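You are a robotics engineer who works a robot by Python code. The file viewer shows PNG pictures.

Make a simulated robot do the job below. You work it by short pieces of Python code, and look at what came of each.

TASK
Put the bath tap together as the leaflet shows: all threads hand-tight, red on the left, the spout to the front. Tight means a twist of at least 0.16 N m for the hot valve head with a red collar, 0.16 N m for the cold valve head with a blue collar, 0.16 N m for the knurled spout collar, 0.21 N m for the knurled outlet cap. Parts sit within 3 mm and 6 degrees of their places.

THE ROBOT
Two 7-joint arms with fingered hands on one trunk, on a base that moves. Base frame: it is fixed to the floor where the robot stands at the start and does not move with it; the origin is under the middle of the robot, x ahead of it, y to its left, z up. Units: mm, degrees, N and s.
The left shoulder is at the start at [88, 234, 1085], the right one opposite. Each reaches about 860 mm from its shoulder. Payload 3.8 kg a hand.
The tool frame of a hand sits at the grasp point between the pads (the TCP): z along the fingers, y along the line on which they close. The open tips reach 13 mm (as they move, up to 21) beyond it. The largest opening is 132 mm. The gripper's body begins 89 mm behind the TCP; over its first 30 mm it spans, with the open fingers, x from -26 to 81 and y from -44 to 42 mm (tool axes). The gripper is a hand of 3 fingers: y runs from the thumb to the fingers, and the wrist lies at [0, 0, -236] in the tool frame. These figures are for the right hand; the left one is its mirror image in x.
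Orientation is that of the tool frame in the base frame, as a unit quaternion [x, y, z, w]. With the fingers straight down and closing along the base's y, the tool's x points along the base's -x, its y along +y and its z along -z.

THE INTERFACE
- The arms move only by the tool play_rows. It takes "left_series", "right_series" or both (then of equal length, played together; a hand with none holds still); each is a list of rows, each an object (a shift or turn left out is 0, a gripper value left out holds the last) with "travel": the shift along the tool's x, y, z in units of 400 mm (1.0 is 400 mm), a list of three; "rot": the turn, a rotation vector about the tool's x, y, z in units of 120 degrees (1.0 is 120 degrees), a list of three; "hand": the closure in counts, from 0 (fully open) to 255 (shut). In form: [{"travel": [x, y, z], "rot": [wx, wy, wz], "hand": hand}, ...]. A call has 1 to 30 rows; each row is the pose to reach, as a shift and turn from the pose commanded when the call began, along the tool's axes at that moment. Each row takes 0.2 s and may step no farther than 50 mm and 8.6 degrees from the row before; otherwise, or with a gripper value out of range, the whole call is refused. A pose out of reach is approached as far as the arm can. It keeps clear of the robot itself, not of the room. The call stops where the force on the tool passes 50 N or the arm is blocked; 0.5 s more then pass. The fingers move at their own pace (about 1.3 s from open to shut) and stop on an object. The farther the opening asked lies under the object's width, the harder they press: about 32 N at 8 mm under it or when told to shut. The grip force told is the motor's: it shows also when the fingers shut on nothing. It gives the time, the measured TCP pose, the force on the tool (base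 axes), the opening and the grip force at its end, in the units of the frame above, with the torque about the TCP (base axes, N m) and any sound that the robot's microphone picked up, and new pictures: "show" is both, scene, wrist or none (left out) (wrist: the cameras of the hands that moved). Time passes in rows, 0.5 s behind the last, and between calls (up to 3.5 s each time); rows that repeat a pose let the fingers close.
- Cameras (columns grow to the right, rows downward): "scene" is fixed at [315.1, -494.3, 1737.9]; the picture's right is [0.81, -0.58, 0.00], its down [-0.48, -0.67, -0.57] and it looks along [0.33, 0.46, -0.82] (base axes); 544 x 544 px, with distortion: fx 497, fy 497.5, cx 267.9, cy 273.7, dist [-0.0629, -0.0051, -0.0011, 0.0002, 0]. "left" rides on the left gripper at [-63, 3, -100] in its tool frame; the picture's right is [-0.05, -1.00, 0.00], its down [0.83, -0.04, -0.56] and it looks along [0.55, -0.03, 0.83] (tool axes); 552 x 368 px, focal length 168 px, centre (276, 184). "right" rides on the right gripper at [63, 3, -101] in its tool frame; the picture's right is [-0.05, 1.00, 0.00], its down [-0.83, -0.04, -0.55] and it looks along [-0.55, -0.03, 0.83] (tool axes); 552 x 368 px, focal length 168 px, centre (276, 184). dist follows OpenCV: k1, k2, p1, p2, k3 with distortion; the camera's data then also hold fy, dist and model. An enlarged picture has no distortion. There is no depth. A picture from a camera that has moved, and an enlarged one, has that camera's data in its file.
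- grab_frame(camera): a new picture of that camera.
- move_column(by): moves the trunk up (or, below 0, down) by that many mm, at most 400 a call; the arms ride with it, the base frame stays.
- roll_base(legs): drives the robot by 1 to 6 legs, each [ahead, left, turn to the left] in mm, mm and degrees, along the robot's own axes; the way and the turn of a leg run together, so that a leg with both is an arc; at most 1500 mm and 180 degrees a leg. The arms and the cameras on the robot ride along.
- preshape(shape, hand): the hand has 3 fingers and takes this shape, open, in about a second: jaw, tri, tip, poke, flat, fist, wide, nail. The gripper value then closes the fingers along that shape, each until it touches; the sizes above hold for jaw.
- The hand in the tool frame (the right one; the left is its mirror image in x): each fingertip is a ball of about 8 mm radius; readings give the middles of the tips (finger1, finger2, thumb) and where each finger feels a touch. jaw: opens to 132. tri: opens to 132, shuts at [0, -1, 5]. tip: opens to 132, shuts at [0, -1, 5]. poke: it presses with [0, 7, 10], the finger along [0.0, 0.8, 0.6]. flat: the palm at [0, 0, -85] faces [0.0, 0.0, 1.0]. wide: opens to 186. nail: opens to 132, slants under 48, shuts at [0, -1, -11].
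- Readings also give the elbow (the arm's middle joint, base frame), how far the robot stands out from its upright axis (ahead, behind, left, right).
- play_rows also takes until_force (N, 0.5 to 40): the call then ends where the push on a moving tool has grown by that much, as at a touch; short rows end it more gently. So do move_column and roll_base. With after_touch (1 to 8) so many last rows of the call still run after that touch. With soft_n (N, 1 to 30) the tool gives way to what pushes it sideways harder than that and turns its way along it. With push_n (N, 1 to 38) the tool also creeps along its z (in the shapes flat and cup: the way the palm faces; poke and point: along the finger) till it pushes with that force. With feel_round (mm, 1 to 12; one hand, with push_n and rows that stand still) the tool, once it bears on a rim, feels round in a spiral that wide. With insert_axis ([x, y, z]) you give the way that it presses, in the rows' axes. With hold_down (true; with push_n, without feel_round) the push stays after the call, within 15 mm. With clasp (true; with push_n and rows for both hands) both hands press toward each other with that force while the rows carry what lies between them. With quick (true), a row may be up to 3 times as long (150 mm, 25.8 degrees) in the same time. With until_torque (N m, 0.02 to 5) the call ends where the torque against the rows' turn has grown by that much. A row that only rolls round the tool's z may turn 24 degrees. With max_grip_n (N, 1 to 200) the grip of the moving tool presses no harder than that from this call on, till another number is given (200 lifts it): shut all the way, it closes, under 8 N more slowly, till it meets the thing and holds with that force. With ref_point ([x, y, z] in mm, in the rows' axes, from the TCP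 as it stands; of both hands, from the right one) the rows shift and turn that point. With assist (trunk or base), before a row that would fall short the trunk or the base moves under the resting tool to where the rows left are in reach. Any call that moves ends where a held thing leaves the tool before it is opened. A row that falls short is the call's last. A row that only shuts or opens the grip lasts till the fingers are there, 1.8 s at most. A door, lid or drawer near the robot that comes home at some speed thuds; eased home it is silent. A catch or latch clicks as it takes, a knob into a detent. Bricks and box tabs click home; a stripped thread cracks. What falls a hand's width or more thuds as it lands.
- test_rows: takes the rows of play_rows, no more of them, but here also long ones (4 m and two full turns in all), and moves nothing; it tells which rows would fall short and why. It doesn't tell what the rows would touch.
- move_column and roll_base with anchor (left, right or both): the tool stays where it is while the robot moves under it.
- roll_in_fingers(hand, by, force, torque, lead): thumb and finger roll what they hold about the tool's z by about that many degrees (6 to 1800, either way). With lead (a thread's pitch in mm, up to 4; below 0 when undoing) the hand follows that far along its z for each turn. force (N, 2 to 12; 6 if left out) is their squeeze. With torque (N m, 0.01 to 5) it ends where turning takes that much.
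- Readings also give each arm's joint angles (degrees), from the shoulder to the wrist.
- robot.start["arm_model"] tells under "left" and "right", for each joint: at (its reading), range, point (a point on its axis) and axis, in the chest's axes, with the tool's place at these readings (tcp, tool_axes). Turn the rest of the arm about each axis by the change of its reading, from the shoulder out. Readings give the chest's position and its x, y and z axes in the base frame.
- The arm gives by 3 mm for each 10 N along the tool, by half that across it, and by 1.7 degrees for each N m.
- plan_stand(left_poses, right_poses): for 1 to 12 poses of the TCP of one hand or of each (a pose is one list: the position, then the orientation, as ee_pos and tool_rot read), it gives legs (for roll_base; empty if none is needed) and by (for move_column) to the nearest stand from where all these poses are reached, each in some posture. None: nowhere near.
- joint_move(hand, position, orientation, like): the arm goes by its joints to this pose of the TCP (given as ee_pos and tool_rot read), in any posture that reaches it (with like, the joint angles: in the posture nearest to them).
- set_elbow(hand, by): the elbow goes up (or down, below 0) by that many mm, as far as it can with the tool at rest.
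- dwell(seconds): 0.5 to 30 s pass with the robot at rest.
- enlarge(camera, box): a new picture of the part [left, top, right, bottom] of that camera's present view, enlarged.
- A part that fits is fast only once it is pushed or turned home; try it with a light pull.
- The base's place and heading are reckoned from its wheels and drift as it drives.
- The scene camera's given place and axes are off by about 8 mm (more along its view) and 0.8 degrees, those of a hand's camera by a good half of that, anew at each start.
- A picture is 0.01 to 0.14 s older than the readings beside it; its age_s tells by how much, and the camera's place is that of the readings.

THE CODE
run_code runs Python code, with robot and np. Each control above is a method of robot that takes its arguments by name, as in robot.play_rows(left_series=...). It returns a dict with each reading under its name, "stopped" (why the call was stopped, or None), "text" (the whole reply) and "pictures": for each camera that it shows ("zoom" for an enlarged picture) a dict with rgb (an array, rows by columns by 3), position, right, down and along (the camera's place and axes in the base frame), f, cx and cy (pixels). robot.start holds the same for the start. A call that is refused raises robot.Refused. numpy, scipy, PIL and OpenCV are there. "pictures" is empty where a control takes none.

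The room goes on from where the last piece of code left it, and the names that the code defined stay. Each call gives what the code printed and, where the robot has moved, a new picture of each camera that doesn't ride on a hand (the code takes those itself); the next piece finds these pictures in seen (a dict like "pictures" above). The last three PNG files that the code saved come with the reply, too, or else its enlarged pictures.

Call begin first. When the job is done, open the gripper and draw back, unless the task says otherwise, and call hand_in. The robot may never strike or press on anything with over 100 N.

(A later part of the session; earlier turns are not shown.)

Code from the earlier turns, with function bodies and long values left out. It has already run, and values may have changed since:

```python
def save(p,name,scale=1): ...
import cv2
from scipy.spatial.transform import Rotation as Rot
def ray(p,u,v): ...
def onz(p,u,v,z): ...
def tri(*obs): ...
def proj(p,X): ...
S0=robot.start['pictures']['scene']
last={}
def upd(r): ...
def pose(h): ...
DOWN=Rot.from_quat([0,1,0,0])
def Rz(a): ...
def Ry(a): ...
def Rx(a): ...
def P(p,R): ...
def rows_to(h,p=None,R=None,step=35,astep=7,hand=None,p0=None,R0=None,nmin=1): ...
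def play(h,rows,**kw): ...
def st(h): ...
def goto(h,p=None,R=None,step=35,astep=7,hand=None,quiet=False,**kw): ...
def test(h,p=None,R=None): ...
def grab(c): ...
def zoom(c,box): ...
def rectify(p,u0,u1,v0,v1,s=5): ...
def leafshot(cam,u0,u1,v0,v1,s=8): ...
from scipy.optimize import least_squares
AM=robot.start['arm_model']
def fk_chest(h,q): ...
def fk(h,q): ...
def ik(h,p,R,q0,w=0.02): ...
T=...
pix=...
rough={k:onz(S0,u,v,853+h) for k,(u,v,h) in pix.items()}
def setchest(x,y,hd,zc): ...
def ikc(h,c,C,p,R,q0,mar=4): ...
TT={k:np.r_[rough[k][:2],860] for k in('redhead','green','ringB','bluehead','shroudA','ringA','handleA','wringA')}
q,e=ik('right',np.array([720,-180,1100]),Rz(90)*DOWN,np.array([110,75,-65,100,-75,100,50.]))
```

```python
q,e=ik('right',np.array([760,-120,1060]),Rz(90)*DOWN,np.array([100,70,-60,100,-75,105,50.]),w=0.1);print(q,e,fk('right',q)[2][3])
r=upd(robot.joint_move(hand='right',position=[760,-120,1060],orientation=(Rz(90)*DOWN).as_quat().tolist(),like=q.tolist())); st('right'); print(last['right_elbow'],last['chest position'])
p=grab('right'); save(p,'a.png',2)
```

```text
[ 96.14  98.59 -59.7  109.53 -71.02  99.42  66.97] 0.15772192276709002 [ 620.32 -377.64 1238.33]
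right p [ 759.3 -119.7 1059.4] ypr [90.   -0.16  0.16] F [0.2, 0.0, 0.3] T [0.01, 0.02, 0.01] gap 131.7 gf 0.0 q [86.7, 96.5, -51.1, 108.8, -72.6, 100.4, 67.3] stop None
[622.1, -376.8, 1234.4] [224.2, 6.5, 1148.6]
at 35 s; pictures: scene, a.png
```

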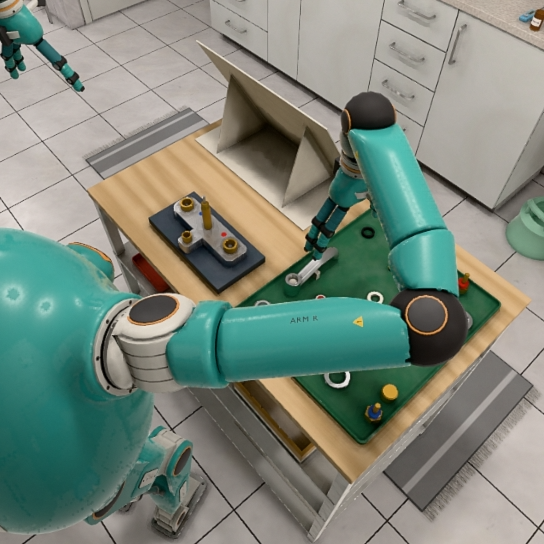

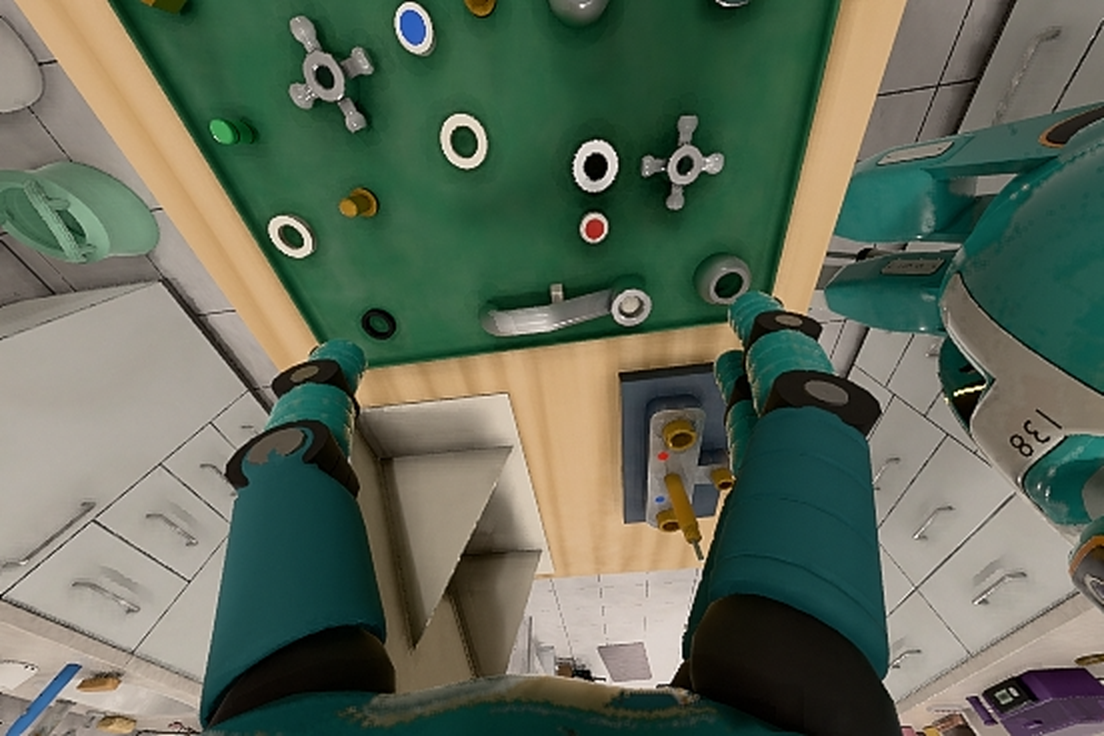

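```python
cmd={'right':(np.array([760,-120,1060.]),Rz(90)*DOWN),'left':pose('left')}
def rows_to(h,p=None,R=None,step=35,astep=7,hand=None,nmin=1):
    p0,R0=cmd[h]
    p=p0 if p is None else np.array(p,float); R=R0 if R is None else R
    d=R0.inv().apply(p-p0); w=(R0.inv()*R).as_rotvec(degrees=True)
    n=max(nmin,int(np.ceil(np.linalg.norm(d)/step)),int(np.ceil(np.linalg.norm(w)/astep)))
    rows=[]
    for i in range(1,n+1):
        row={'travel':(d*i/n/400).tolist(),'rot':(w*i/n/120).tolist()}
        if hand is not None: row['hand']=int(hand)
        rows.append(row)
    return rows
def play(h,rows,**kw):
    r=upd(robot.play_rows(**{h+'_series':rows},**kw))
    p0,R0=cmd[h]; row=rows[-1]
    p=p0+R0.apply(np.array(row.get('travel',[0,0,0]))*400); R=R0*Rot.from_rotvec(np.array(row.get('rot',[0,0,0]))*120,degrees=True)
    pm,Rm=pose(h)
    if r['stopped'] or 'push_n' in kw or 'soft_n' in kw: cmd[h]=(pm,Rm)
    else:
        cmd[h]=(p,R)
        if np.linalg.norm(p-pm)>4: print('NOTE cmd-meas',p-pm)
    return r
def goto(h,p=None,R=None,step=35,astep=7,hand=None,quiet=False,settle=0,**kw):
    p0,R0=cmd[h]
    p=p0 if p is None else np.array(p,float); R=R0 if R is None else R
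    while True:
        rows=rows_to(h,p,R,step,astep,hand)
        rows=rows+[rows[-1]]*settle
        r=play(h,rows[:30],**kw)
        if len(rows)<=30 or r['stopped']: break
    if not quiet or r['stopped']: st(h)
    return r
def jmove(h,p,R,like):
    r=upd(robot.joint_move(hand=h,position=[float(x) for x in p],orientation=R.as_quat().tolist(),like=[float(x) for x in like]))
    cmd[h]=(np.array(p,float),R) if not r['stopped'] else pose(h)
    st(h); return r
def tag(p,c):
    if c!='scene':
        p['hand']=c;p['meas']=pose(c);p['cmd']=cmd[c]
    return p
def grab(c):
    r=robot.grab_frame(camera=c); return tag(r['pictures'][c],c)
def zoom(c,box):
    r=robot.enlarge(camera=c,box=[int(round(x)) for x in box]); return tag(r['pictures']['zoom'],c)
def zoomat(c,X,half=30,p=None):
    p=grab(c) if p is None else p
    u,v=proj(p,X); W,H=p['rgb'].shape[1],p['rgb'].shape[0]
    hw=half*W/H
    u=np.clip(u,hw,W-hw);v=np.clip(v,half,H-half)
    return zoom(c,[u-hw,v-half,u+hw,v+half])
def montage(ims,name,cols=2,scale=1):
    ims=[i['rgb'] if isinstance(i,dict) else i for i in ims]
    h=max(i.shape[0] for i in ims);w=max(i.shape[1] for i in ims);rows=-(-len(ims)//cols)
    M=np.zeros((rows*h,cols*w,3),np.uint8)
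    for k,i in enumerate(ims): M[k//cols*h:k//cols*h+i.shape[0],k%cols*w:k%cols*w+i.shape[1]]=i
    save({'rgb':M},name,scale)
goto('right',[770,-170,990],Rz(90)*DOWN)
p=grab('right')
r=robot.grab_frame(camera='right');print(r.keys(),r['text'])
zs=[zoomat('right',rough[k],31,p) for k in('redcap','handleA','spout','wringB','jumpA','black')]
print({k:v for k,v in zs[0].items() if k!='rgb'}); print({k:v for k,v in p.items() if k!='rgb'})
montage(zs,'a.png',2); save(p,'b.png',2)
```

```text
right p [ 768.4 -169.5  989.5] ypr [90.   -0.08  0.24] F [0.3, 0.1, 0.0] T [0.02, -0.02, 0.04] gap 131.7 gf 0.0 q [75.0, 104.9, -55.2, 111.8, -74.8, 86.3, 58.5] stop None
dict_keys(['stopped', 'text', 'taken', 'pictures']) taken
{'position': array([ 766.2, -234.5, 1089.8]), 'right': array([-1.  ,  0.05,  0.  ]), 'down': array([0.04, 0.83, 0.56]), 'along': array([ 0.03,  0.56, -0.83]), 'f': 998.0, 'cx': 71.2, 'cy': 308.6, 'age_s': 0.052, 'hand': 'right', 'meas': (array([ 768.4, -169.5,  989.5]), Rotation.from_matrix(array([[-0., -1., -0.],
                            [-1., -0.,  0.],
                            [-0.,  0., -1.]]))), 'cmd': (array([ 770., -170.,  990.]), Rotation.from_matrix(array([[-0., -1.,  0.],
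                            [-1.,  0.,  0.],
                            [-0.,  0., -1.]])))}
{'position': array([ 766.2, -234.5, 1089.8]), 'right': array([-1.  ,  0.05,  0.  ]), 'down': array([0.04, 0.83, 0.56]), 'along': array([ 0.03,  0.56, -0.83]), 'f': 168.1, 'cx': 276.0, 'cy': 184.0, 'age_s': 0.052, 'hand': 'right', 'meas': (array([ 768.4, -169.5,  989.5]), Rotation.from_matrix(array([[-0., -1., -0.],
                            [-1., -0.,  0.],
                            [-0.,  0., -1.]]))), 'cmd': (array([ 770., -170.,  990.]), Rotation.from_matrix(array([[-0., -1.,  0.],
                            [-1.,  0.,  0.],
                            [-0.,  0., -1.]])))}
at 36 s; pictures: scene, a.png, b.png
```

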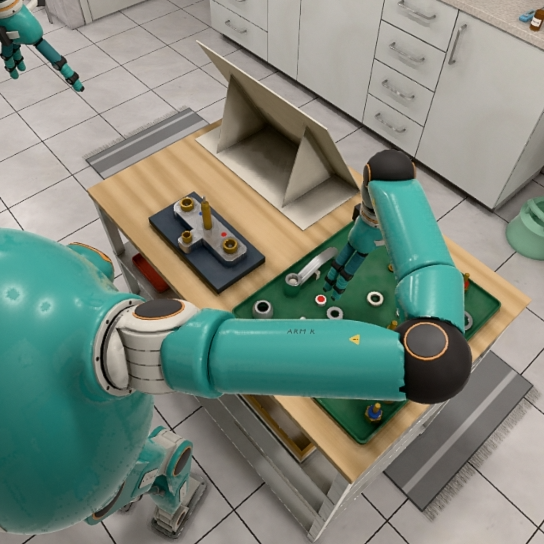

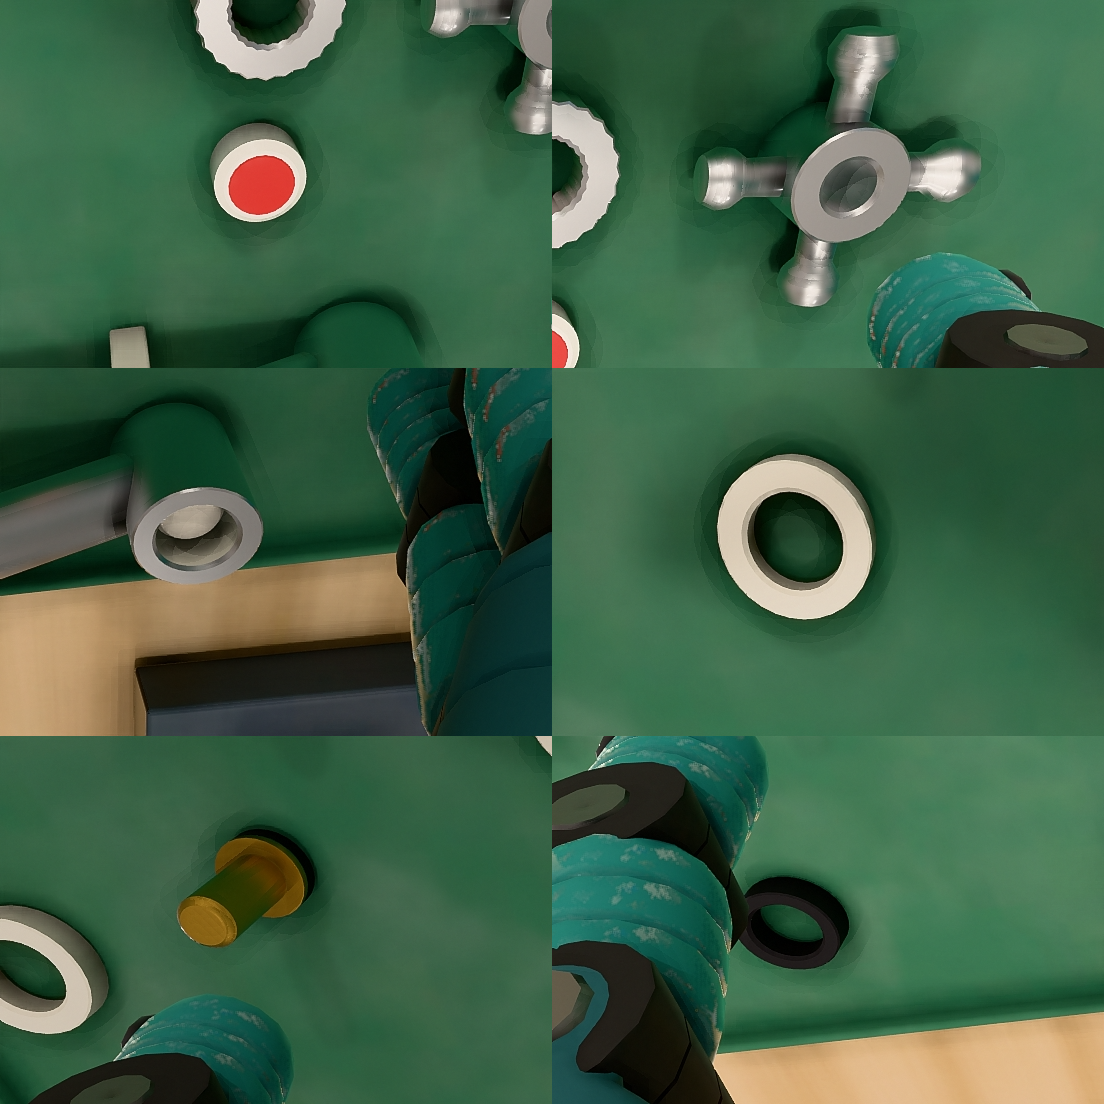

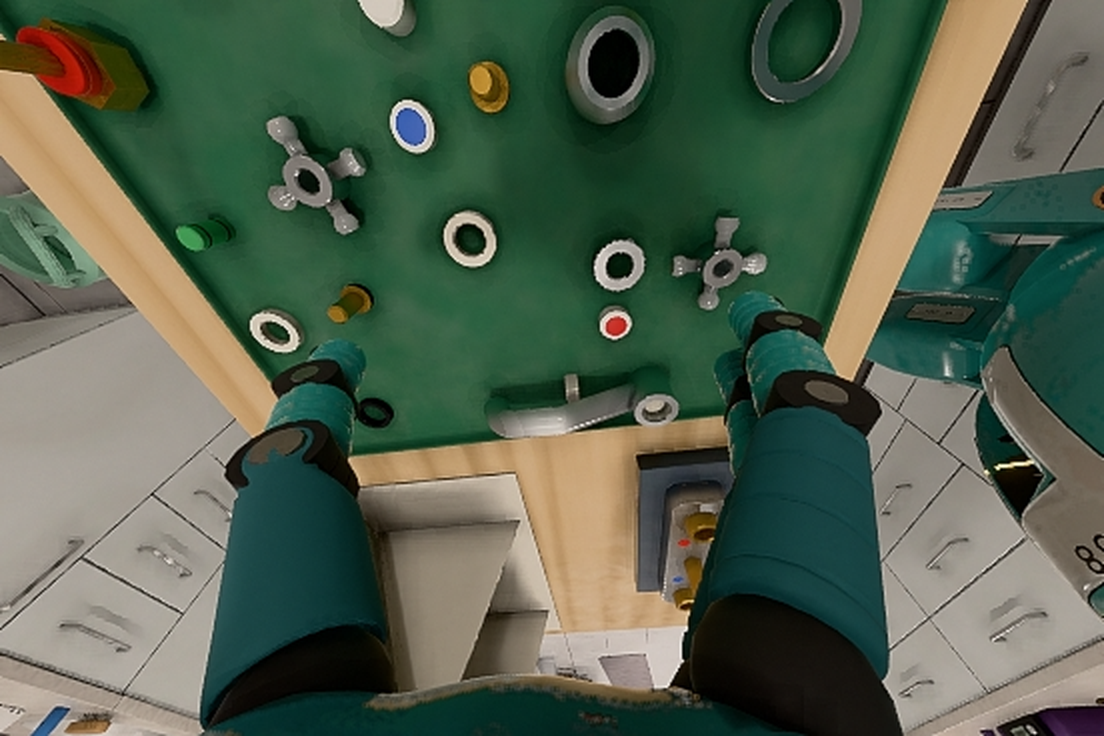

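```python
def colmask(rgb,col):
    a=rgb.astype(float);R,G,B=a[...,0],a[...,1],a[...,2]
    if col=='red': return (R>1.9*G)&(R>1.9*B)&(R>70)
    if col=='blue': return (B>1.6*R)&(B>1.3*G)&(B>70)
def disc(z,col,near):
    m=colmask(z['rgb'],col).astype(np.uint8)
    m=cv2.morphologyEx(m,cv2.MORPH_OPEN,np.ones((3,3)))
    cs,_=cv2.findContours(m,cv2.RETR_EXTERNAL,cv2.CHAIN_APPROX_NONE)
    best=None
    for c in cs:
        if len(c)<40: continue
        c=c[:,0,:].astype(float); e=cv2.fitEllipse(c.astype(np.float32)); ar=cv2.contourArea(c.astype(np.float32))
        if abs(ar/(np.pi*e[1][0]*e[1][1]/4)-1)>0.04: continue
        if c[:,0].min()<2 or c[:,1].min()<2 or c[:,0].max()>m.shape[1]-3 or c[:,1].max()>m.shape[0]-3: continue
        d=np.linalg.norm(np.array(e[0])-near)
        if d<120 and(best is None or d<best[0]): best=(d,c)
    return None if best is None else best[1]
feat=dict(redcap=(np.array([720,-118,865.]),'red'),bluecap=(np.array([835,-239,865.]),'blue'),reddot=(np.array([638,112,900.]),'red'),bluedot=(np.array([631,190,900.]),'blue'))
OBS=[]
def observe(h,names):
    p=grab(h);got=[]
    for n in names:
        X,col=feat[n]; v=X-p['position']
        if v@p['along']<20: continue
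        u,w=proj(p,X)
        if not(15<u<537 and 15<w<330): continue
        z=zoomat(h,X,31,p); c=disc(z,col,proj(z,X))
        if c is None: continue
        zz={k:v for k,v in z.items() if k!='rgb'}
        OBS.append(dict(h=h,n=n,c=c,z=zz,q=list(last[h+'_joint angles'])));got.append(n)
    return got
for p_,R_ in [([770,-170,990],Rz(90)),([760,-190,950],Rz(60)),([770,-170,960],Rz(20)),([745,-160,960],Rz(0)),([780,-200,1000],Rz(30)*Rx(15)),([790,-210,960],Rz(110)),([770,-180,950],Rz(150)),([780,-170,960],Rz(190)),([770,-150,980],Rz(230)),([800,-180,960],Rz(200)*Ry(20)),([750,-170,960],Rz(160)*Ry(-20)),([760,-200,960],Rz(120)*Rx(-18)),([740,-140,945],Rz(100)*Ry(15)),([820,-230,945],Rz(90))]:
    goto('right',p_,R_*DOWN,quiet=True,settle=2)
    print(observe('right',['redcap','bluecap']),pose('right')[0]-cmd['right'][0],(pose('right')[1]*cmd['right'][1].inv()).as_rotvec(degrees=True),last['right_joint angles'])
```

```text
['redcap', 'bluecap'] [-0.3 -0.7  0.6] [0.16 0.16 0.  ] [75.1, 104.8, -55.2, 111.9, -74.8, 86.4, 58.6]
['redcap', 'bluecap'] [-0.5  0.   0.6] [ 0.26  0.02 -0.25] [69.4, 108.2, -58.0, 115.2, -76.5, 77.9, 87.2]
['redcap', 'bluecap'] [ 0.1  0.9 -0.4] [ 0.13 -0.09  0.04] [70.8, 103.7, -55.4, 112.7, -77.6, 82.2, 129.3]
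['redcap', 'bluecap'] [ 0.   1.6 -1.4] [ 0.23 -0.    0.11] [70.5, 105.0, -54.7, 118.3, -77.2, 81.2, 153.7]
['redcap', 'bluecap'] [ 0.   0.8 -0.3] [ 0.27 -0.14  0.03] [68.2, 110.7, -55.2, 99.9, -57.1, 81.2, 98.5]
['redcap', 'bluecap'] [-0.2  0.7 -0.2] [-0.07 -0.09  0.2 ] [64.3, 107.1, -52.1, 107.4, -75.8, 80.6, 30.3]
['redcap', 'bluecap'] [0.  0.7 0.4] [-0.03 -0.11  0.09] [63.6, 104.7, -49.9, 112.6, -77.8, 80.8, -2.3]
['redcap', 'bluecap'] [-0.7  0.2  1.4] [-0.01  0.11  0.33] [64.1, 101.5, -47.2, 109.8, -78.4, 84.7, -42.1]
['redcap', 'bluecap'] [ 0.9  0.1 -0.7] [-0.06 -0.15 -0.1 ] [68.2, 100.3, -45.1, 111.6, -77.5, 89.2, -77.5]
['redcap', 'bluecap'] [-0.1  0.3 -1. ] [ 0.13 -0.09 -0.1 ] [57.8, 117.2, -50.1, 122.8, -87.4, 55.5, -47.0]
['redcap'] [-1.4 -1.2 -0.7] [-0.24  0.15 -0.06] [65.1, 99.5, -50.3, 98.8, -61.0, 91.9, -21.8]
['redcap', 'bluecap'] [0.4 0.4 0.5] [-0.23 -0.08 -0.17] [54.3, 126.5, -52.7, 127.9, -78.5, 47.5, 27.0]
['redcap', 'bluecap'] [ 0.  -1.   1.6] [0.07 0.1  0.05] [65.6, 87.0, -43.1, 118.9, -91.6, 105.2, 68.0]
['redcap', 'bluecap'] [-0.4 -0.1  1.6] [ 0.08 -0.08  0.32] [51.2, 103.3, -39.4, 98.8, -77.6, 82.3, 44.1]
at 59 s; pictures: scene, 176_zoom.png, 179_zoom.png, 180_zoom.png
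```

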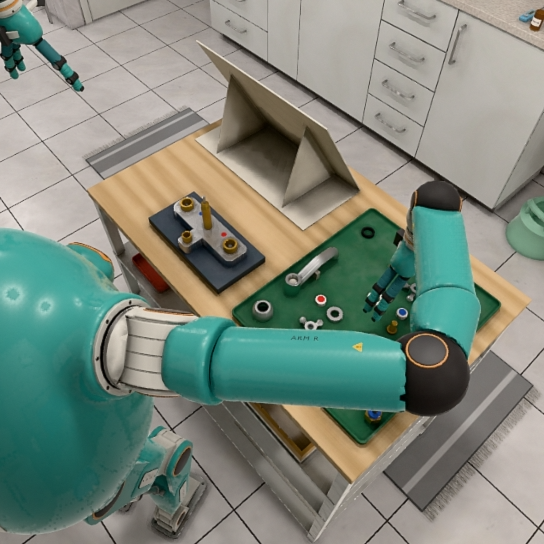

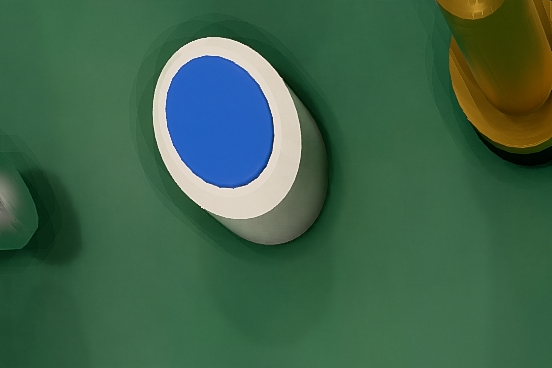

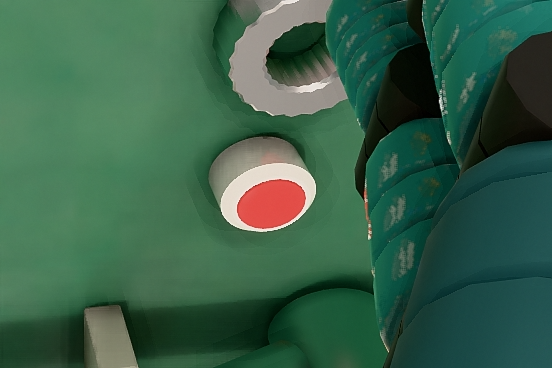

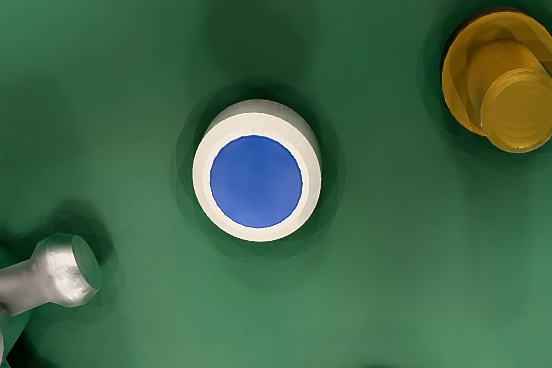

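```python
def nominal(z):
    p,R=z['meas']; C=np.array([z['right'],z['down'],z['along']]).T
    return R.inv().apply(z['position']-p),R.inv()*Rot.from_matrix(C)
ts=np.array([nominal(o['z'])[0] for o in OBS]);print(ts.mean(0),ts.std(0))
Rs=Rot.concatenate([nominal(o['z'])[1] for o in OBS]);print(Rs.mean().as_matrix().T,(Rs*Rs.mean().inv()).as_rotvec(degrees=True).std(0))
NOM={'right':(ts.mean(0),Rs.mean())}
def toolpose(z,w):
    pm,Rm=z['meas'];pc,Rc=z['cmd']
    return pm+(pc-pm)*w[0],Rot.from_rotvec((Rc*Rm.inv()).as_rotvec()*w[1])*Rm
def circfit(xy):
    A=np.c_[2*xy,np.ones(len(xy))];s=np.linalg.lstsq(A,(xy**2).sum(1),rcond=None)[0]
    return s[:2],np.sqrt(s[2]+s[0]**2+s[1]**2)
def backp(z,uv,zz,ext,w):
    p,R=toolpose(z,w);o=p+R.apply(ext[0]);uv=np.atleast_2d(uv)
    d=(R*ext[1]).apply(np.c_[(uv[:,0]+0.5-z['cx'])/z['f'],(uv[:,1]+0.5-z['cy'])/z['f'],np.ones(len(uv))])
    return o+d*((zz-o[2])/d[:,2])[:,None]
def bundle(h,obs,w,verbose=True):
    names=sorted({o['n'] for o in obs})
    def f(x):
        ext=(NOM[h][0]+x[:3],NOM[h][1]*Rot.from_rotvec(x[3:6],degrees=True));res=[]
        for o in obs:
            i=names.index(o['n']);X=x[6+4*i:10+4*i]
            c,r=circfit(backp(o['z'],o['c'][::3],X[2],ext,w)[:,:2]); res+=[*(c-X[:2]),3*(r-X[3])]
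        return np.r_[res,x[:3]/10,x[3:6]/1]
    x0=np.r_[np.zeros(6),np.concatenate([np.r_[feat[n][0],6] for n in names])]
    s=least_squares(f,x0,loss='soft_l1');res=s.fun[:-6].reshape(-1,3)
    print(w,'ext',s.x[:6],'rms',res.std(0),{n:s.x[6+4*i:10+4*i] for i,n in enumerate(names)})
    if verbose: print(res.T)
    return (NOM[h][0]+s.x[:3],NOM[h][1]*Rot.from_rotvec(s.x[3:6],degrees=True)),s
for w in((0,0),(1,1),(.5,.5),(0,1),(1,0),(.75,.75)): bundle('right',OBS,w,w==(1,1))
```

```text
[  62.39    3.36 -100.66] [1.62 0.92 0.79]
[[-0.05  1.    0.  ]
 [-0.83 -0.04 -0.56]
 [-0.55 -0.03  0.83]] [0.05 0.06 0.06]
(0, 0) ext [ 1.53  2.43  1.41 -0.35  0.49  0.14] rms [0.54 0.55 0.1 ] {'bluecap': array([ 831.99, -243.37,  877.7 ,    7.7 ]), 'redcap': array([ 721.35, -124.27,  877.98,    7.68])}
(1, 1) ext [0.84 2.82 1.34 0.04 0.46 0.42] rms [0.58 0.42 0.13] {'bluecap': array([ 831.67, -244.56,  876.51,    7.72]), 'redcap': array([ 721.12, -124.  ,  875.62,    7.73])}
[[ 1.09  1.4   0.07  0.05 -0.54 -0.48  0.56  0.64 -0.74 -0.54 -0.61 -0.26  0.41  0.05  1.02  0.35 -0.32  0.14 -0.45 -0.2  -0.25 -0.69 -0.08 -0.
  -0.33  1.05 -0.18]
 [-0.03  0.06 -0.58 -0.09  0.15 -0.02 -0.46 -0.65  0.79  0.46  1.02  0.08 -0.64  0.03 -0.26 -0.78  0.13  0.46 -0.1   0.13  0.34  0.14 -0.34  0.03
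   0.52 -0.28 -0.  ]
 [-0.03  0.07 -0.01 -0.17  0.3  -0.07  0.23  0.03  0.06 -0.17  0.03  0.04 -0.16  0.09 -0.15  0.18 -0.05 -0.01 -0.07  0.06  0.06  0.12  0.09 -0.09
   0.11 -0.23 -0.27]]
(0.5, 0.5) ext [ 1.25  2.59  1.47 -0.17  0.49  0.24] rms [0.43 0.38 0.1 ] {'bluecap': array([ 831.89, -243.92,  877.01,    7.71]), 'redcap': array([ 721.19, -124.19,  876.68,    7.7 ])}
(0, 1) ext [ 1.38  2.15  2.01 -0.38  0.61  0.18] rms [0.53 0.57 0.11] {'bluecap': array([ 831.64, -243.25,  877.8 ,    7.67]), 'redcap': array([ 721.4 , -124.5 ,  878.08,    7.65])}
(1, 0) ext [1.08 3.04 0.94 0.04 0.38 0.32] rms [0.45 0.45 0.13] {'bluecap': array([ 832.1 , -244.58,  876.27,    7.75]), 'redcap': array([ 721.02, -123.83,  875.36,    7.75])}
(0.75, 0.75) ext [ 1.05  2.73  1.41 -0.06  0.47  0.32] rms [0.48 0.37 0.11] {'bluecap': array([ 831.79, -244.23,  876.76,    7.72]), 'redcap': array([ 721.15, -124.09,  876.11,    7.72])}
at 59 s; pictures: none, as the robot has not moved
```

```python
for o in OBS[::2]:
    z=o['z'];p,R=z['meas'];t,Rc=nominal(z)
    print((R*DOWN.inv()).as_euler('ZYX',degrees=True).round(),t,R.apply(t-np.array([63,3,-101])),(Rc*NOM['right'][1].inv()).as_rotvec(degrees=True))
r=upd(robot.dwell(seconds=0.5));st('right');p=grab('right');print(p['position'],nominal(p)[0])
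r=upd(robot.dwell(seconds=1.5));st('right');p=grab('right');print(p['position'],nominal(p)[0])
```

```text
[90. -0.  0.] [  60.91    4.39 -100.86] [-1.39  2.09 -0.13] [-0.02 -0.11  0.  ]
[60. -0.  0.] [  60.61    3.58 -100.32] [ 0.71  2.36 -0.67] [ 0.06  0.12 -0.07]
[20. -0.  0.] [  61.22    5.01 -101.13] [0.98 2.5  0.14] [0.03 0.02 0.08]
[ 0. -0.  0.] [  61.69    3.53 -101.09] [1.31 0.53 0.09] [-0.09  0.07  0.08]
[30. -0. 15.] [  61.61    4.36 -101.06] [0.56 1.82 0.42] [0.07 0.02 0.04]
[110.   0.  -0.] [ 63.1    2.59 -99.5 ] [ 0.42  0.04 -1.5 ] [ 0.05  0.06 -0.03]
[150.   0.  -0.] [  63.04    2.91 -101.38] [0.08 0.06 0.38] [-0.03 -0.02 -0.06]
[-170.   -0.   -0.] [  64.72    4.59 -100.63] [ 1.98 -1.26 -0.37] [ 0.04 -0.    0.  ]
[-130.    0.    0.] [  62.86    3.24 -101.03] [ 0.1  -0.26  0.03] [ 0.04 -0.02 -0.15]
[-160.   20.   -0.] [  66.53    2.66 -101.4 ] [2.87 1.4  1.59] [ 0.01 -0.02  0.07]
[160. -20.   0.] [  63.38    2.61 -102.55] [0.98 0.07 1.32] [ 0.06 -0.07 -0.01]
[120.   0. -18.] [ 61.2    2.83 -99.15] [-0.25  1.92 -1.72] [-0.03 -0.05 -0.02]
[100.  15.   0.] [ 60.99   2.62 -99.65] [ 0.09  1.63 -1.82] [-0.07 -0.03  0.02]
[90. -0. -0.] [  62.05    1.71 -100.49] [ 1.29  0.96 -0.51] [-0.09  0.01  0.04]
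right p [ 819.4 -230.2  946.6] ypr [90.32 -0.08 -0.08] F [-0.5, 0.7, 0.7] T [0.0, 0.0, 0.02] gap 131.7 gf 0.0 q [51.2, 103.3, -39.4, 98.9, -77.7, 82.3, 44.2] stop None
[ 817.8 -292.3 1047.1] [  61.95    1.81 -100.59]
right p [ 819.4 -230.2  946.6] ypr [90.32 -0.08 -0.08] F [0.0, -0.4, -0.2] T [0.0, 0.01, -0.03] gap 131.7 gf 0.1 q [51.2, 103.3, -39.4, 98.9, -77.7, 82.3, 44.2] stop None
[ 817.8 -292.3 1047.1] [  61.95    1.81 -100.59]
at 61 s; pictures: scene
```

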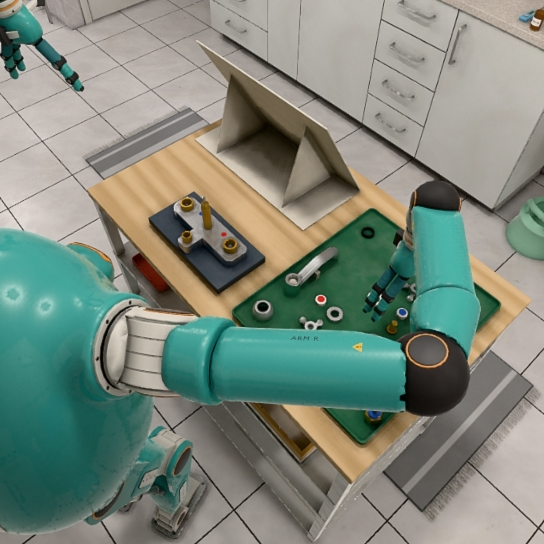

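```python
TN={'right':np.array([63,3,-100.7]),'left':np.array([-63,3,-100.3])}
def toolpose(z,w=(0.5,0.25,0.6)):
    pm,Rm=z['meas'];pc,Rc=z['cmd'];h=z['hand']
    Rk=Rot.from_matrix(np.array([z['right'],z['down'],z['along']]).T)*NOM[h][1].inv()
    pk=z['position']-Rk.apply(TN[h])
    if z.get('loaded'): w=(0,0.5,0)
    return pm+(pc-pm)*w[0]+(pk-pm)*w[1],Rot.from_rotvec((Rc*Rk.inv()).as_rotvec()*w[2])*Rk
for w in((0,0.5,0),(0,1,0),(.5,.25,.6),(.33,.33,.5),(.33,.33,.8),(.5,.5,.5)): bundle('right',OBS,w,False)
goto('right',[700,-60,1060],Rz(90)*DOWN)
goto('right',[630,70,1060],Rz(90)*DOWN,settle=2)
print(observe('right',['reddot','bluedot']),last['right_elbow'])
p=grab('right');save(p,'a.png',2)
```

```text
(0, 0.5, 0) ext [ 2.28  2.   -0.21 -0.27  0.57 -0.12] rms [0.26 0.46 0.09] {'bluecap': array([ 833.37, -243.36,  877.24,    7.78]), 'redcap': array([ 721.02, -123.63,  877.51,    7.76])}
(0, 1, 0) ext [ 2.78  1.62 -2.05 -0.12  0.62 -0.32] rms [0.31 0.68 0.12] {'bluecap': array([ 834.61, -243.35,  877.24,    7.85]), 'redcap': array([ 720.83, -122.95,  877.25,    7.83])}
(0.5, 0.25, 0.6) ext [ 1.52  2.35  0.6  -0.11  0.54  0.13] rms [0.35 0.34 0.1 ] {'bluecap': array([ 832.52, -243.92,  876.92,    7.75]), 'redcap': array([ 721.07, -123.84,  876.55,    7.74])}
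(0.33, 0.33, 0.5) ext [ 1.73  2.19  0.39 -0.16  0.57  0.05] rms [0.29 0.36 0.09] {'bluecap': array([ 832.76, -243.7 ,  877.08,    7.75]), 'redcap': array([ 721.07, -123.8 ,  876.89,    7.74])}
(0.33, 0.33, 0.8) ext [ 1.63  2.1   0.51 -0.16  0.6   0.07] rms [0.34 0.37 0.1 ] {'bluecap': array([ 832.62, -243.65,  877.26,    7.74]), 'redcap': array([ 721.12, -123.86,  877.  ,    7.73])}
(0.5, 0.5, 0.5) ext [ 1.87  2.14 -0.4  -0.06  0.57  0.03] rms [0.33 0.42 0.11] {'bluecap': array([ 833.2 , -243.94,  876.91,    7.79]), 'redcap': array([ 720.94, -123.45,  876.42,    7.78])}
right p [ 699.9  -60.  1059. ] ypr [90.32 -0.08 -0.08] F [-0.1, -0.5, 0.1] T [-0.01, 0.0, 0.01] gap 131.7 gf 0.0 q [82.2, 85.6, -39.7, 118.3, -73.0, 105.7, 86.1] stop None
right p [ 630.5   69.1 1059.2] ypr [90.16 -0.08 -0.08] F [-1.1, -0.3, -0.4] T [0.02, -0.03, 0.03] gap 131.7 gf 0.0 q [103.7, 64.8, -57.5, 117.1, -72.3, 101.9, 108.2] stop None
['reddot'] [694.3, -214.6, 1225.3]
at 65 s; pictures: scene, a.png
```

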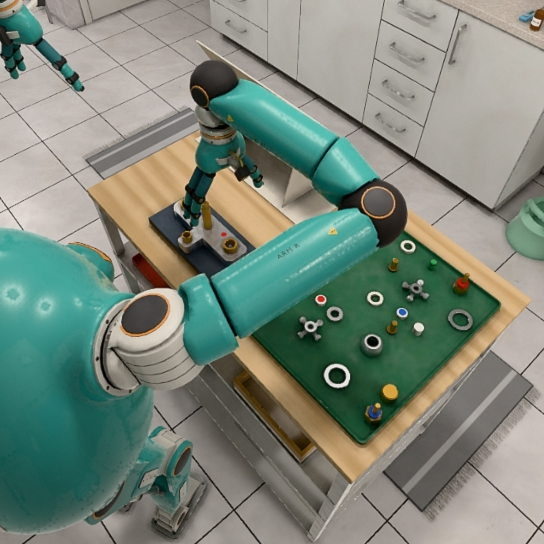

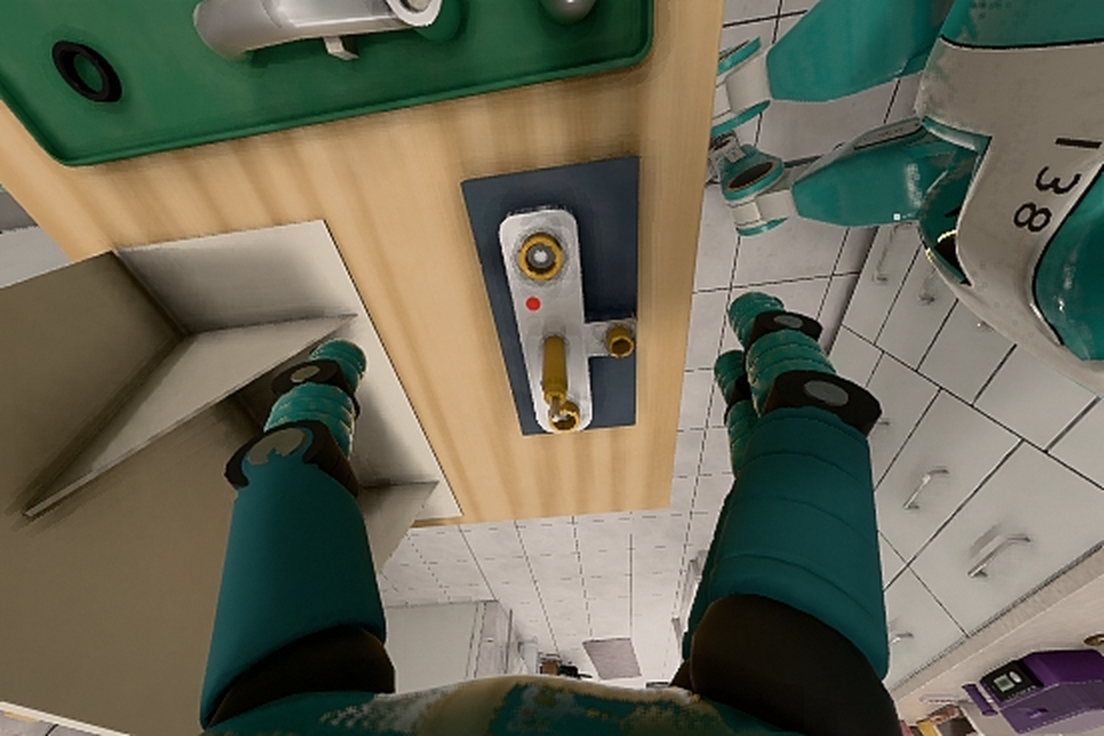

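```python
WW=(0.35,0.3,0.5)
EXT={}
EXT['right'],_=bundle('right',[o for o in OBS if 'cap' in o['n']],WW,False)
def camof(z):
    p,R=toolpose(z,WW);e=EXT[z['hand']]
    return p+R.apply(e[0]),(R*e[1])
def pj(z,X):
    o,R=camof(z);c=R.inv().apply(np.atleast_2d(X)-o)
    return np.c_[z['cx']-0.5+z['f']*c[:,0]/c[:,2],z['cy']-0.5+z['f']*c[:,1]/c[:,2]]
def bp(z,uv,zz): return backp(z,np.array(uv,float),zz,EXT[z['hand']],WW)
def ray2(z,u,v):
    o,R=camof(z);d=R.apply([(u+.5-z['cx'])/z['f'],(v+.5-z['cy'])/z['f'],1]);return o,d/np.linalg.norm(d)
def tri2(*obs):
    A=np.zeros((3,3));b=np.zeros(3);Q=[]
    for p,u,v in obs:
        o,d=ray2(p,u,v);M=np.eye(3)-np.outer(d,d);A+=M;b+=M@o;Q.append((o,M))
    X=np.linalg.solve(A,b)
    return X,[round(float(np.linalg.norm(M@(X-o))),2) for o,M in Q]
def zat(c,X,half=31,p=None):
    p=grab(c) if p is None else p
    u,v=pj(p,X)[0]; hw=half*1.5
    u=np.clip(u,hw,552-hw);v=np.clip(v,half,368-half)
    return zoom(c,[u-hw,v-half,u+hw,v+half])
seats=dict(hot=np.array([631,72,915.]),cold=np.array([617,231,915.]),outlet=np.array([570,148,915.]),post=np.array([624,151,990.]))
TV={k:[] for k in seats}
for p_,yaw in [([620,130,1045],50),([610,150,1045],135),([610,150,1045],180),([620,170,1045],225),([620,170,1045],280)]:
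    goto('right',p_,Rz(yaw)*DOWN,quiet=True,settle=2)
    print(observe('right',['reddot','bluedot']),last['right_joint angles'])
    p=grab('right')
    for k,X in seats.items(): TV[k].append(zat('right',X,31,p))
montage(TV['post'],'a.png',2);montage(TV['hot'][:3]+TV['cold'][2:],'b.png',2);montage(TV['outlet'],'c.png',2)
```

```text
(0.35, 0.3, 0.5) ext [ 1.69  2.23  0.49 -0.16  0.56  0.06] rms [0.3  0.35 0.09] {'bluecap': array([ 832.69, -243.73,  877.05,    7.75]), 'redcap': array([ 721.07, -123.83,  876.86,    7.74])}
['reddot', 'bluedot'] [109.3, 55.2, -65.5, 110.0, -74.7, 97.8, 151.0]
['reddot', 'bluedot'] [107.8, 50.4, -62.8, 107.2, -76.7, 100.1, 67.2]
['reddot', 'bluedot'] [108.4, 50.6, -63.1, 107.4, -76.4, 99.8, 22.2]
['reddot', 'bluedot'] [108.9, 47.6, -64.5, 102.0, -77.6, 99.7, -24.9]
['bluedot'] [109.6, 48.1, -64.8, 102.3, -77.4, 99.5, -80.1]
at 76 s; pictures: scene, a.png, b.png, c.png
```

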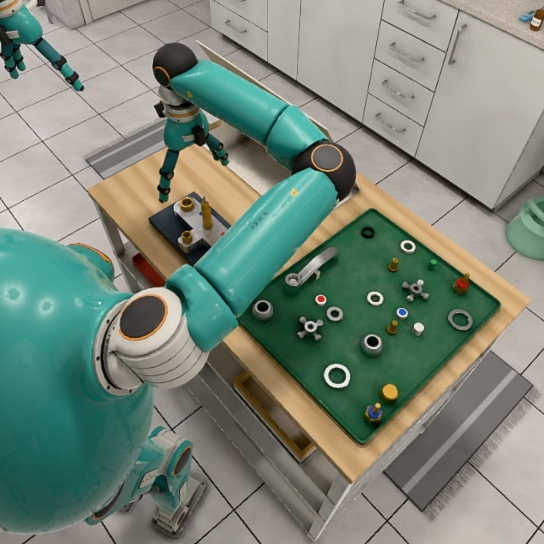

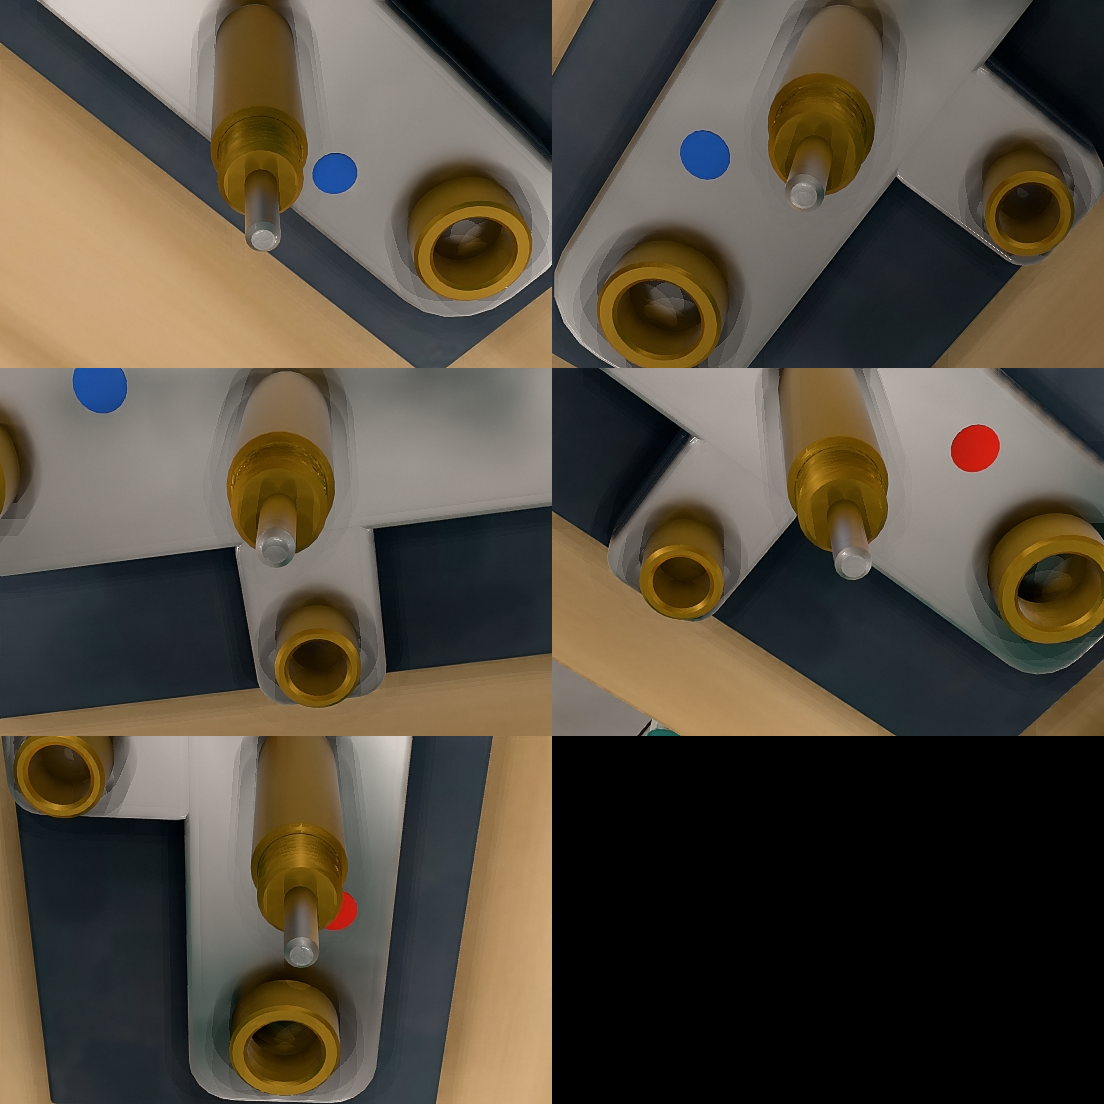

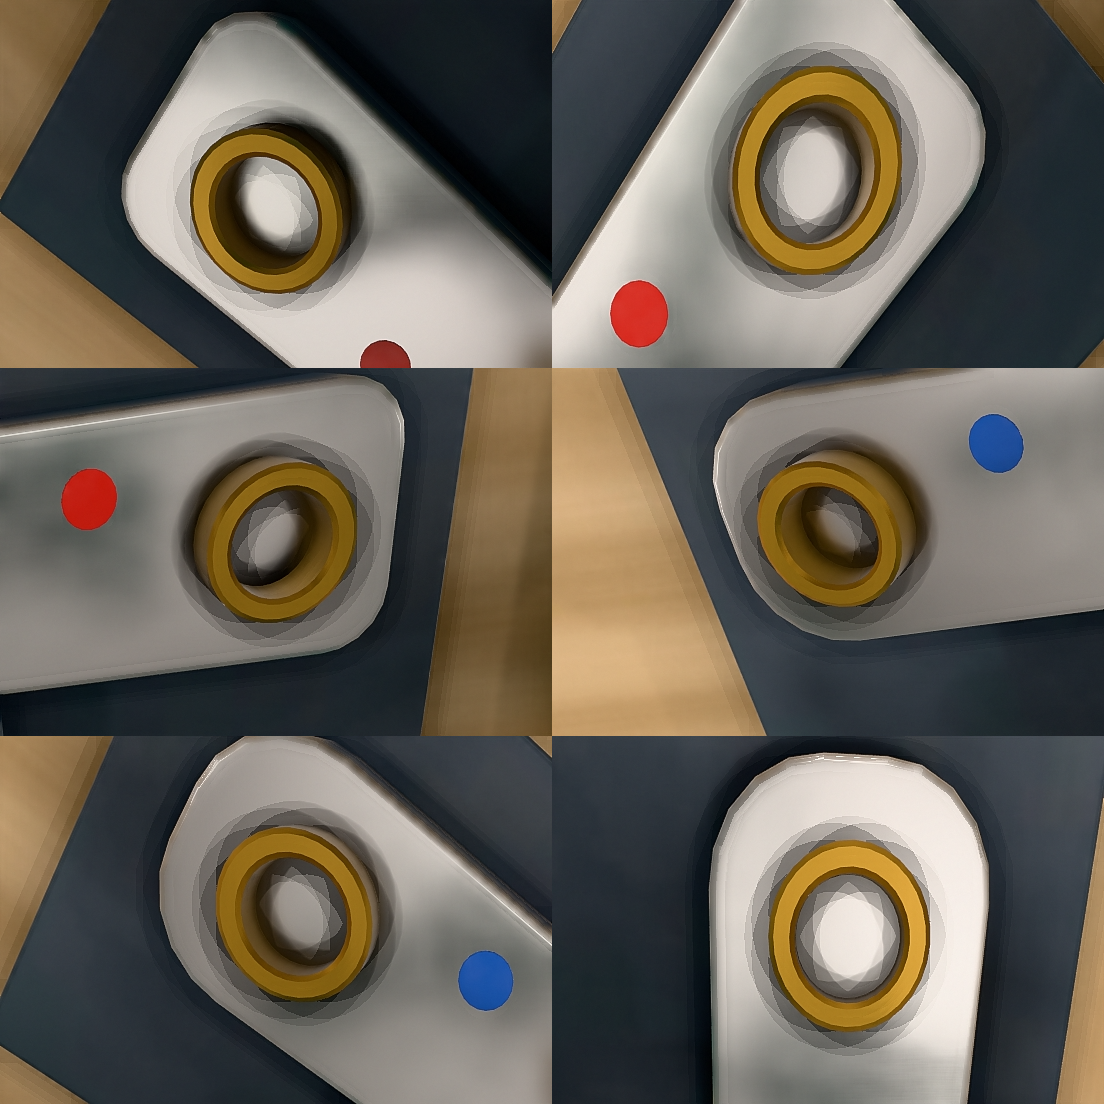

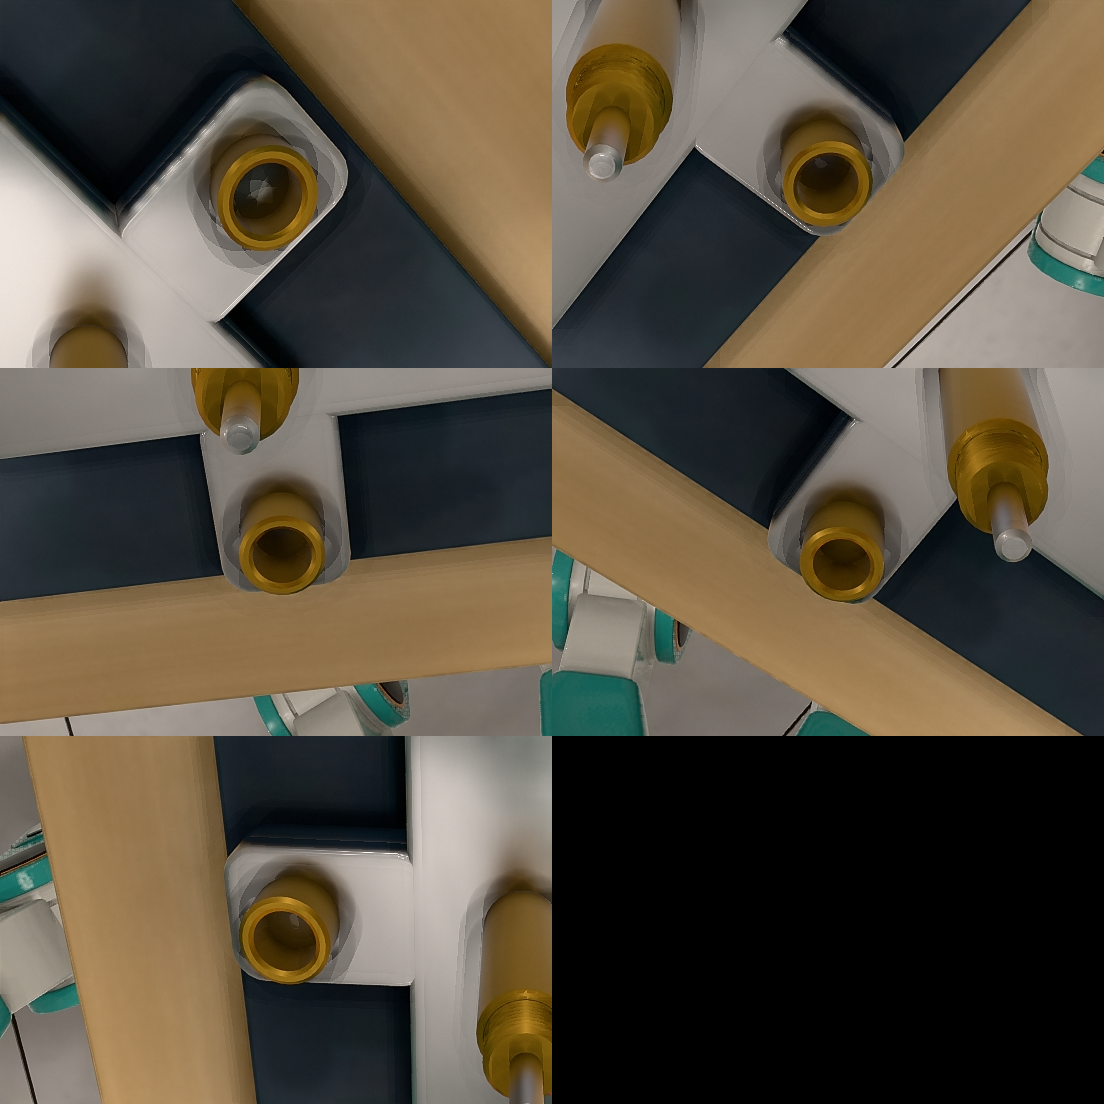

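```python
Pv=TV['post']
print('post',tri2((Pv[0],263,238),(Pv[1],251,194),(Pv[2],276,179),(Pv[3],301,197),(Pv[4],301,217)))
print('hot',tri2((TV['hot'][0],267,210),(TV['hot'][1],265,170),(TV['hot'][2],282,173),(Pv[3],506,221),(Pv[4],285,314)))
print('cold',tri2((TV['cold'][2],277,166),(TV['cold'][3],294,177),(TV['cold'][4],298,200),(Pv[0],472,251),(Pv[1],108,315)))
O=TV['outlet']
print('outlet',tri2((O[0],268,196),(O[1],275,183),(O[2],281,188),(O[3],291,197),(O[4],286,203)))
for n in('reddot','bluedot'):
    print(n,tri2(*[(o['z'],*o['c'].mean(0)) for o in OBS if o['n']==n]))
from scipy.ndimage import map_coordinates,gaussian_filter
TH=np.linspace(0,2*np.pi,72,endpoint=False)
def circ3(c,r,th=TH): return np.c_[c[0]+r*np.cos(th),c[1]+r*np.sin(th),np.full(len(th),c[2])]
def draw(z,circles,pts=(),s=1):
    im=cv2.resize(z['rgb'],None,fx=s,fy=s,interpolation=cv2.INTER_CUBIC) if s!=1 else z['rgb'].copy()
    cols=[(255,0,255),(0,255,255),(255,255,0),(255,0,0),(0,0,255),(0,255,0)]
    for i,(c,r) in enumerate(circles):
        for u,v in (pj(z,circ3(c,r))+.5)*s-.5:
            if abs(u)<5000 and abs(v)<5000: cv2.circle(im,(int(round(u)),int(round(v))),0 if s==1 else 1,cols[i%6],-1)
    for X in pts:
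        u,v=(pj(z,X)[0]+.5)*s-.5; cv2.drawMarker(im,(int(round(u)),int(round(v))),(255,0,255),cv2.MARKER_CROSS,12,1)
    return im
def edges(z,c,r,band,th=TH,sign=0):
    g=gaussian_filter(z['rgb'].astype(float),(0.8,0.8,0));H,W=g.shape[:2]
    ds=np.linspace(-band,band,41);out=[]
    U=np.array([pj(z,circ3(c,r+d,th)) for d in ds])
    V=np.stack([map_coordinates(g[...,k],[U[...,1],U[...,0]],order=1,mode='nearest') for k in range(3)],-1)
    D=np.gradient(V,axis=0)
    G=np.linalg.norm(D,axis=2) if sign==0 else np.maximum(0,sign*D.sum(2))
    G=G*np.exp(-(ds/band)**2*0.7)[:,None]
    for j in range(len(th)):
        i=G[:,j].argmax()
        if 0<i<40 and 1<U[i,j,0]<W-2 and 1<U[i,j,1]<H-2: out.append([*U[i,j],G[i,j]])
    out=np.array(out).reshape(-1,3)
    return out[out[:,2]>0.3*np.median(out[:,2]),:2] if len(out) else out[:,:2]
def fitc(views,c,r,bands=(1.2,0.6),fixz=False,fixr=False,sign=0,per=False):
    c=np.array(c,float)
    for band in bands:
        E=[edges(z,c,r,band,sign=sign) for z in views]
        def f(x):
            zz=c[2] if fixz else x[2];rr=r if fixr else x[3]
            return np.r_[np.concatenate([np.linalg.norm(bp(z,e,zz)[:,:2]-x[:2],axis=1)-rr for z,e in zip(views,E) if len(e)]),0.01*(x[2]-c[2]),0.01*(x[3]-r)]
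        s=least_squares(f,np.r_[c,r],loss='cauchy',f_scale=0.25)
        c=np.r_[s.x[:2],c[2] if fixz else s.x[2]];r=r if fixr else s.x[3]
    if per: print('  per view',np.array([np.r_[fitc([z],c,r,bands,fixz=True,fixr=True,sign=sign)[0][:2]-c[:2]] for z in views]).T)
    return c,r,round(float(np.median(np.abs(s.fun))),2)
```

```text
post (array([ 628.13,  151.17, 1000.86]), [0.47, 0.44, 0.06, 0.32, 0.67])
hot (array([634.64,  72.95, 918.71]), [0.48, 0.4, 0.12, 0.23, 0.33])
cold (array([621.74, 229.35, 918.24]), [0.29, 0.21, 0.44, 1.15, 0.96])
outlet (array([573.17, 146.55, 921.44]), [0.39, 0.41, 0.34, 0.79, 0.47])
reddot (array([643.23, 112.27, 908.08]), [0.51, 0.43, 0.33, 0.12, 0.42])
bluedot (array([636.67, 191.98, 907.21]), [0.76, 0.52, 0.31, 0.25, 0.47])
at 76 s; pictures: none, as the robot has not moved
```

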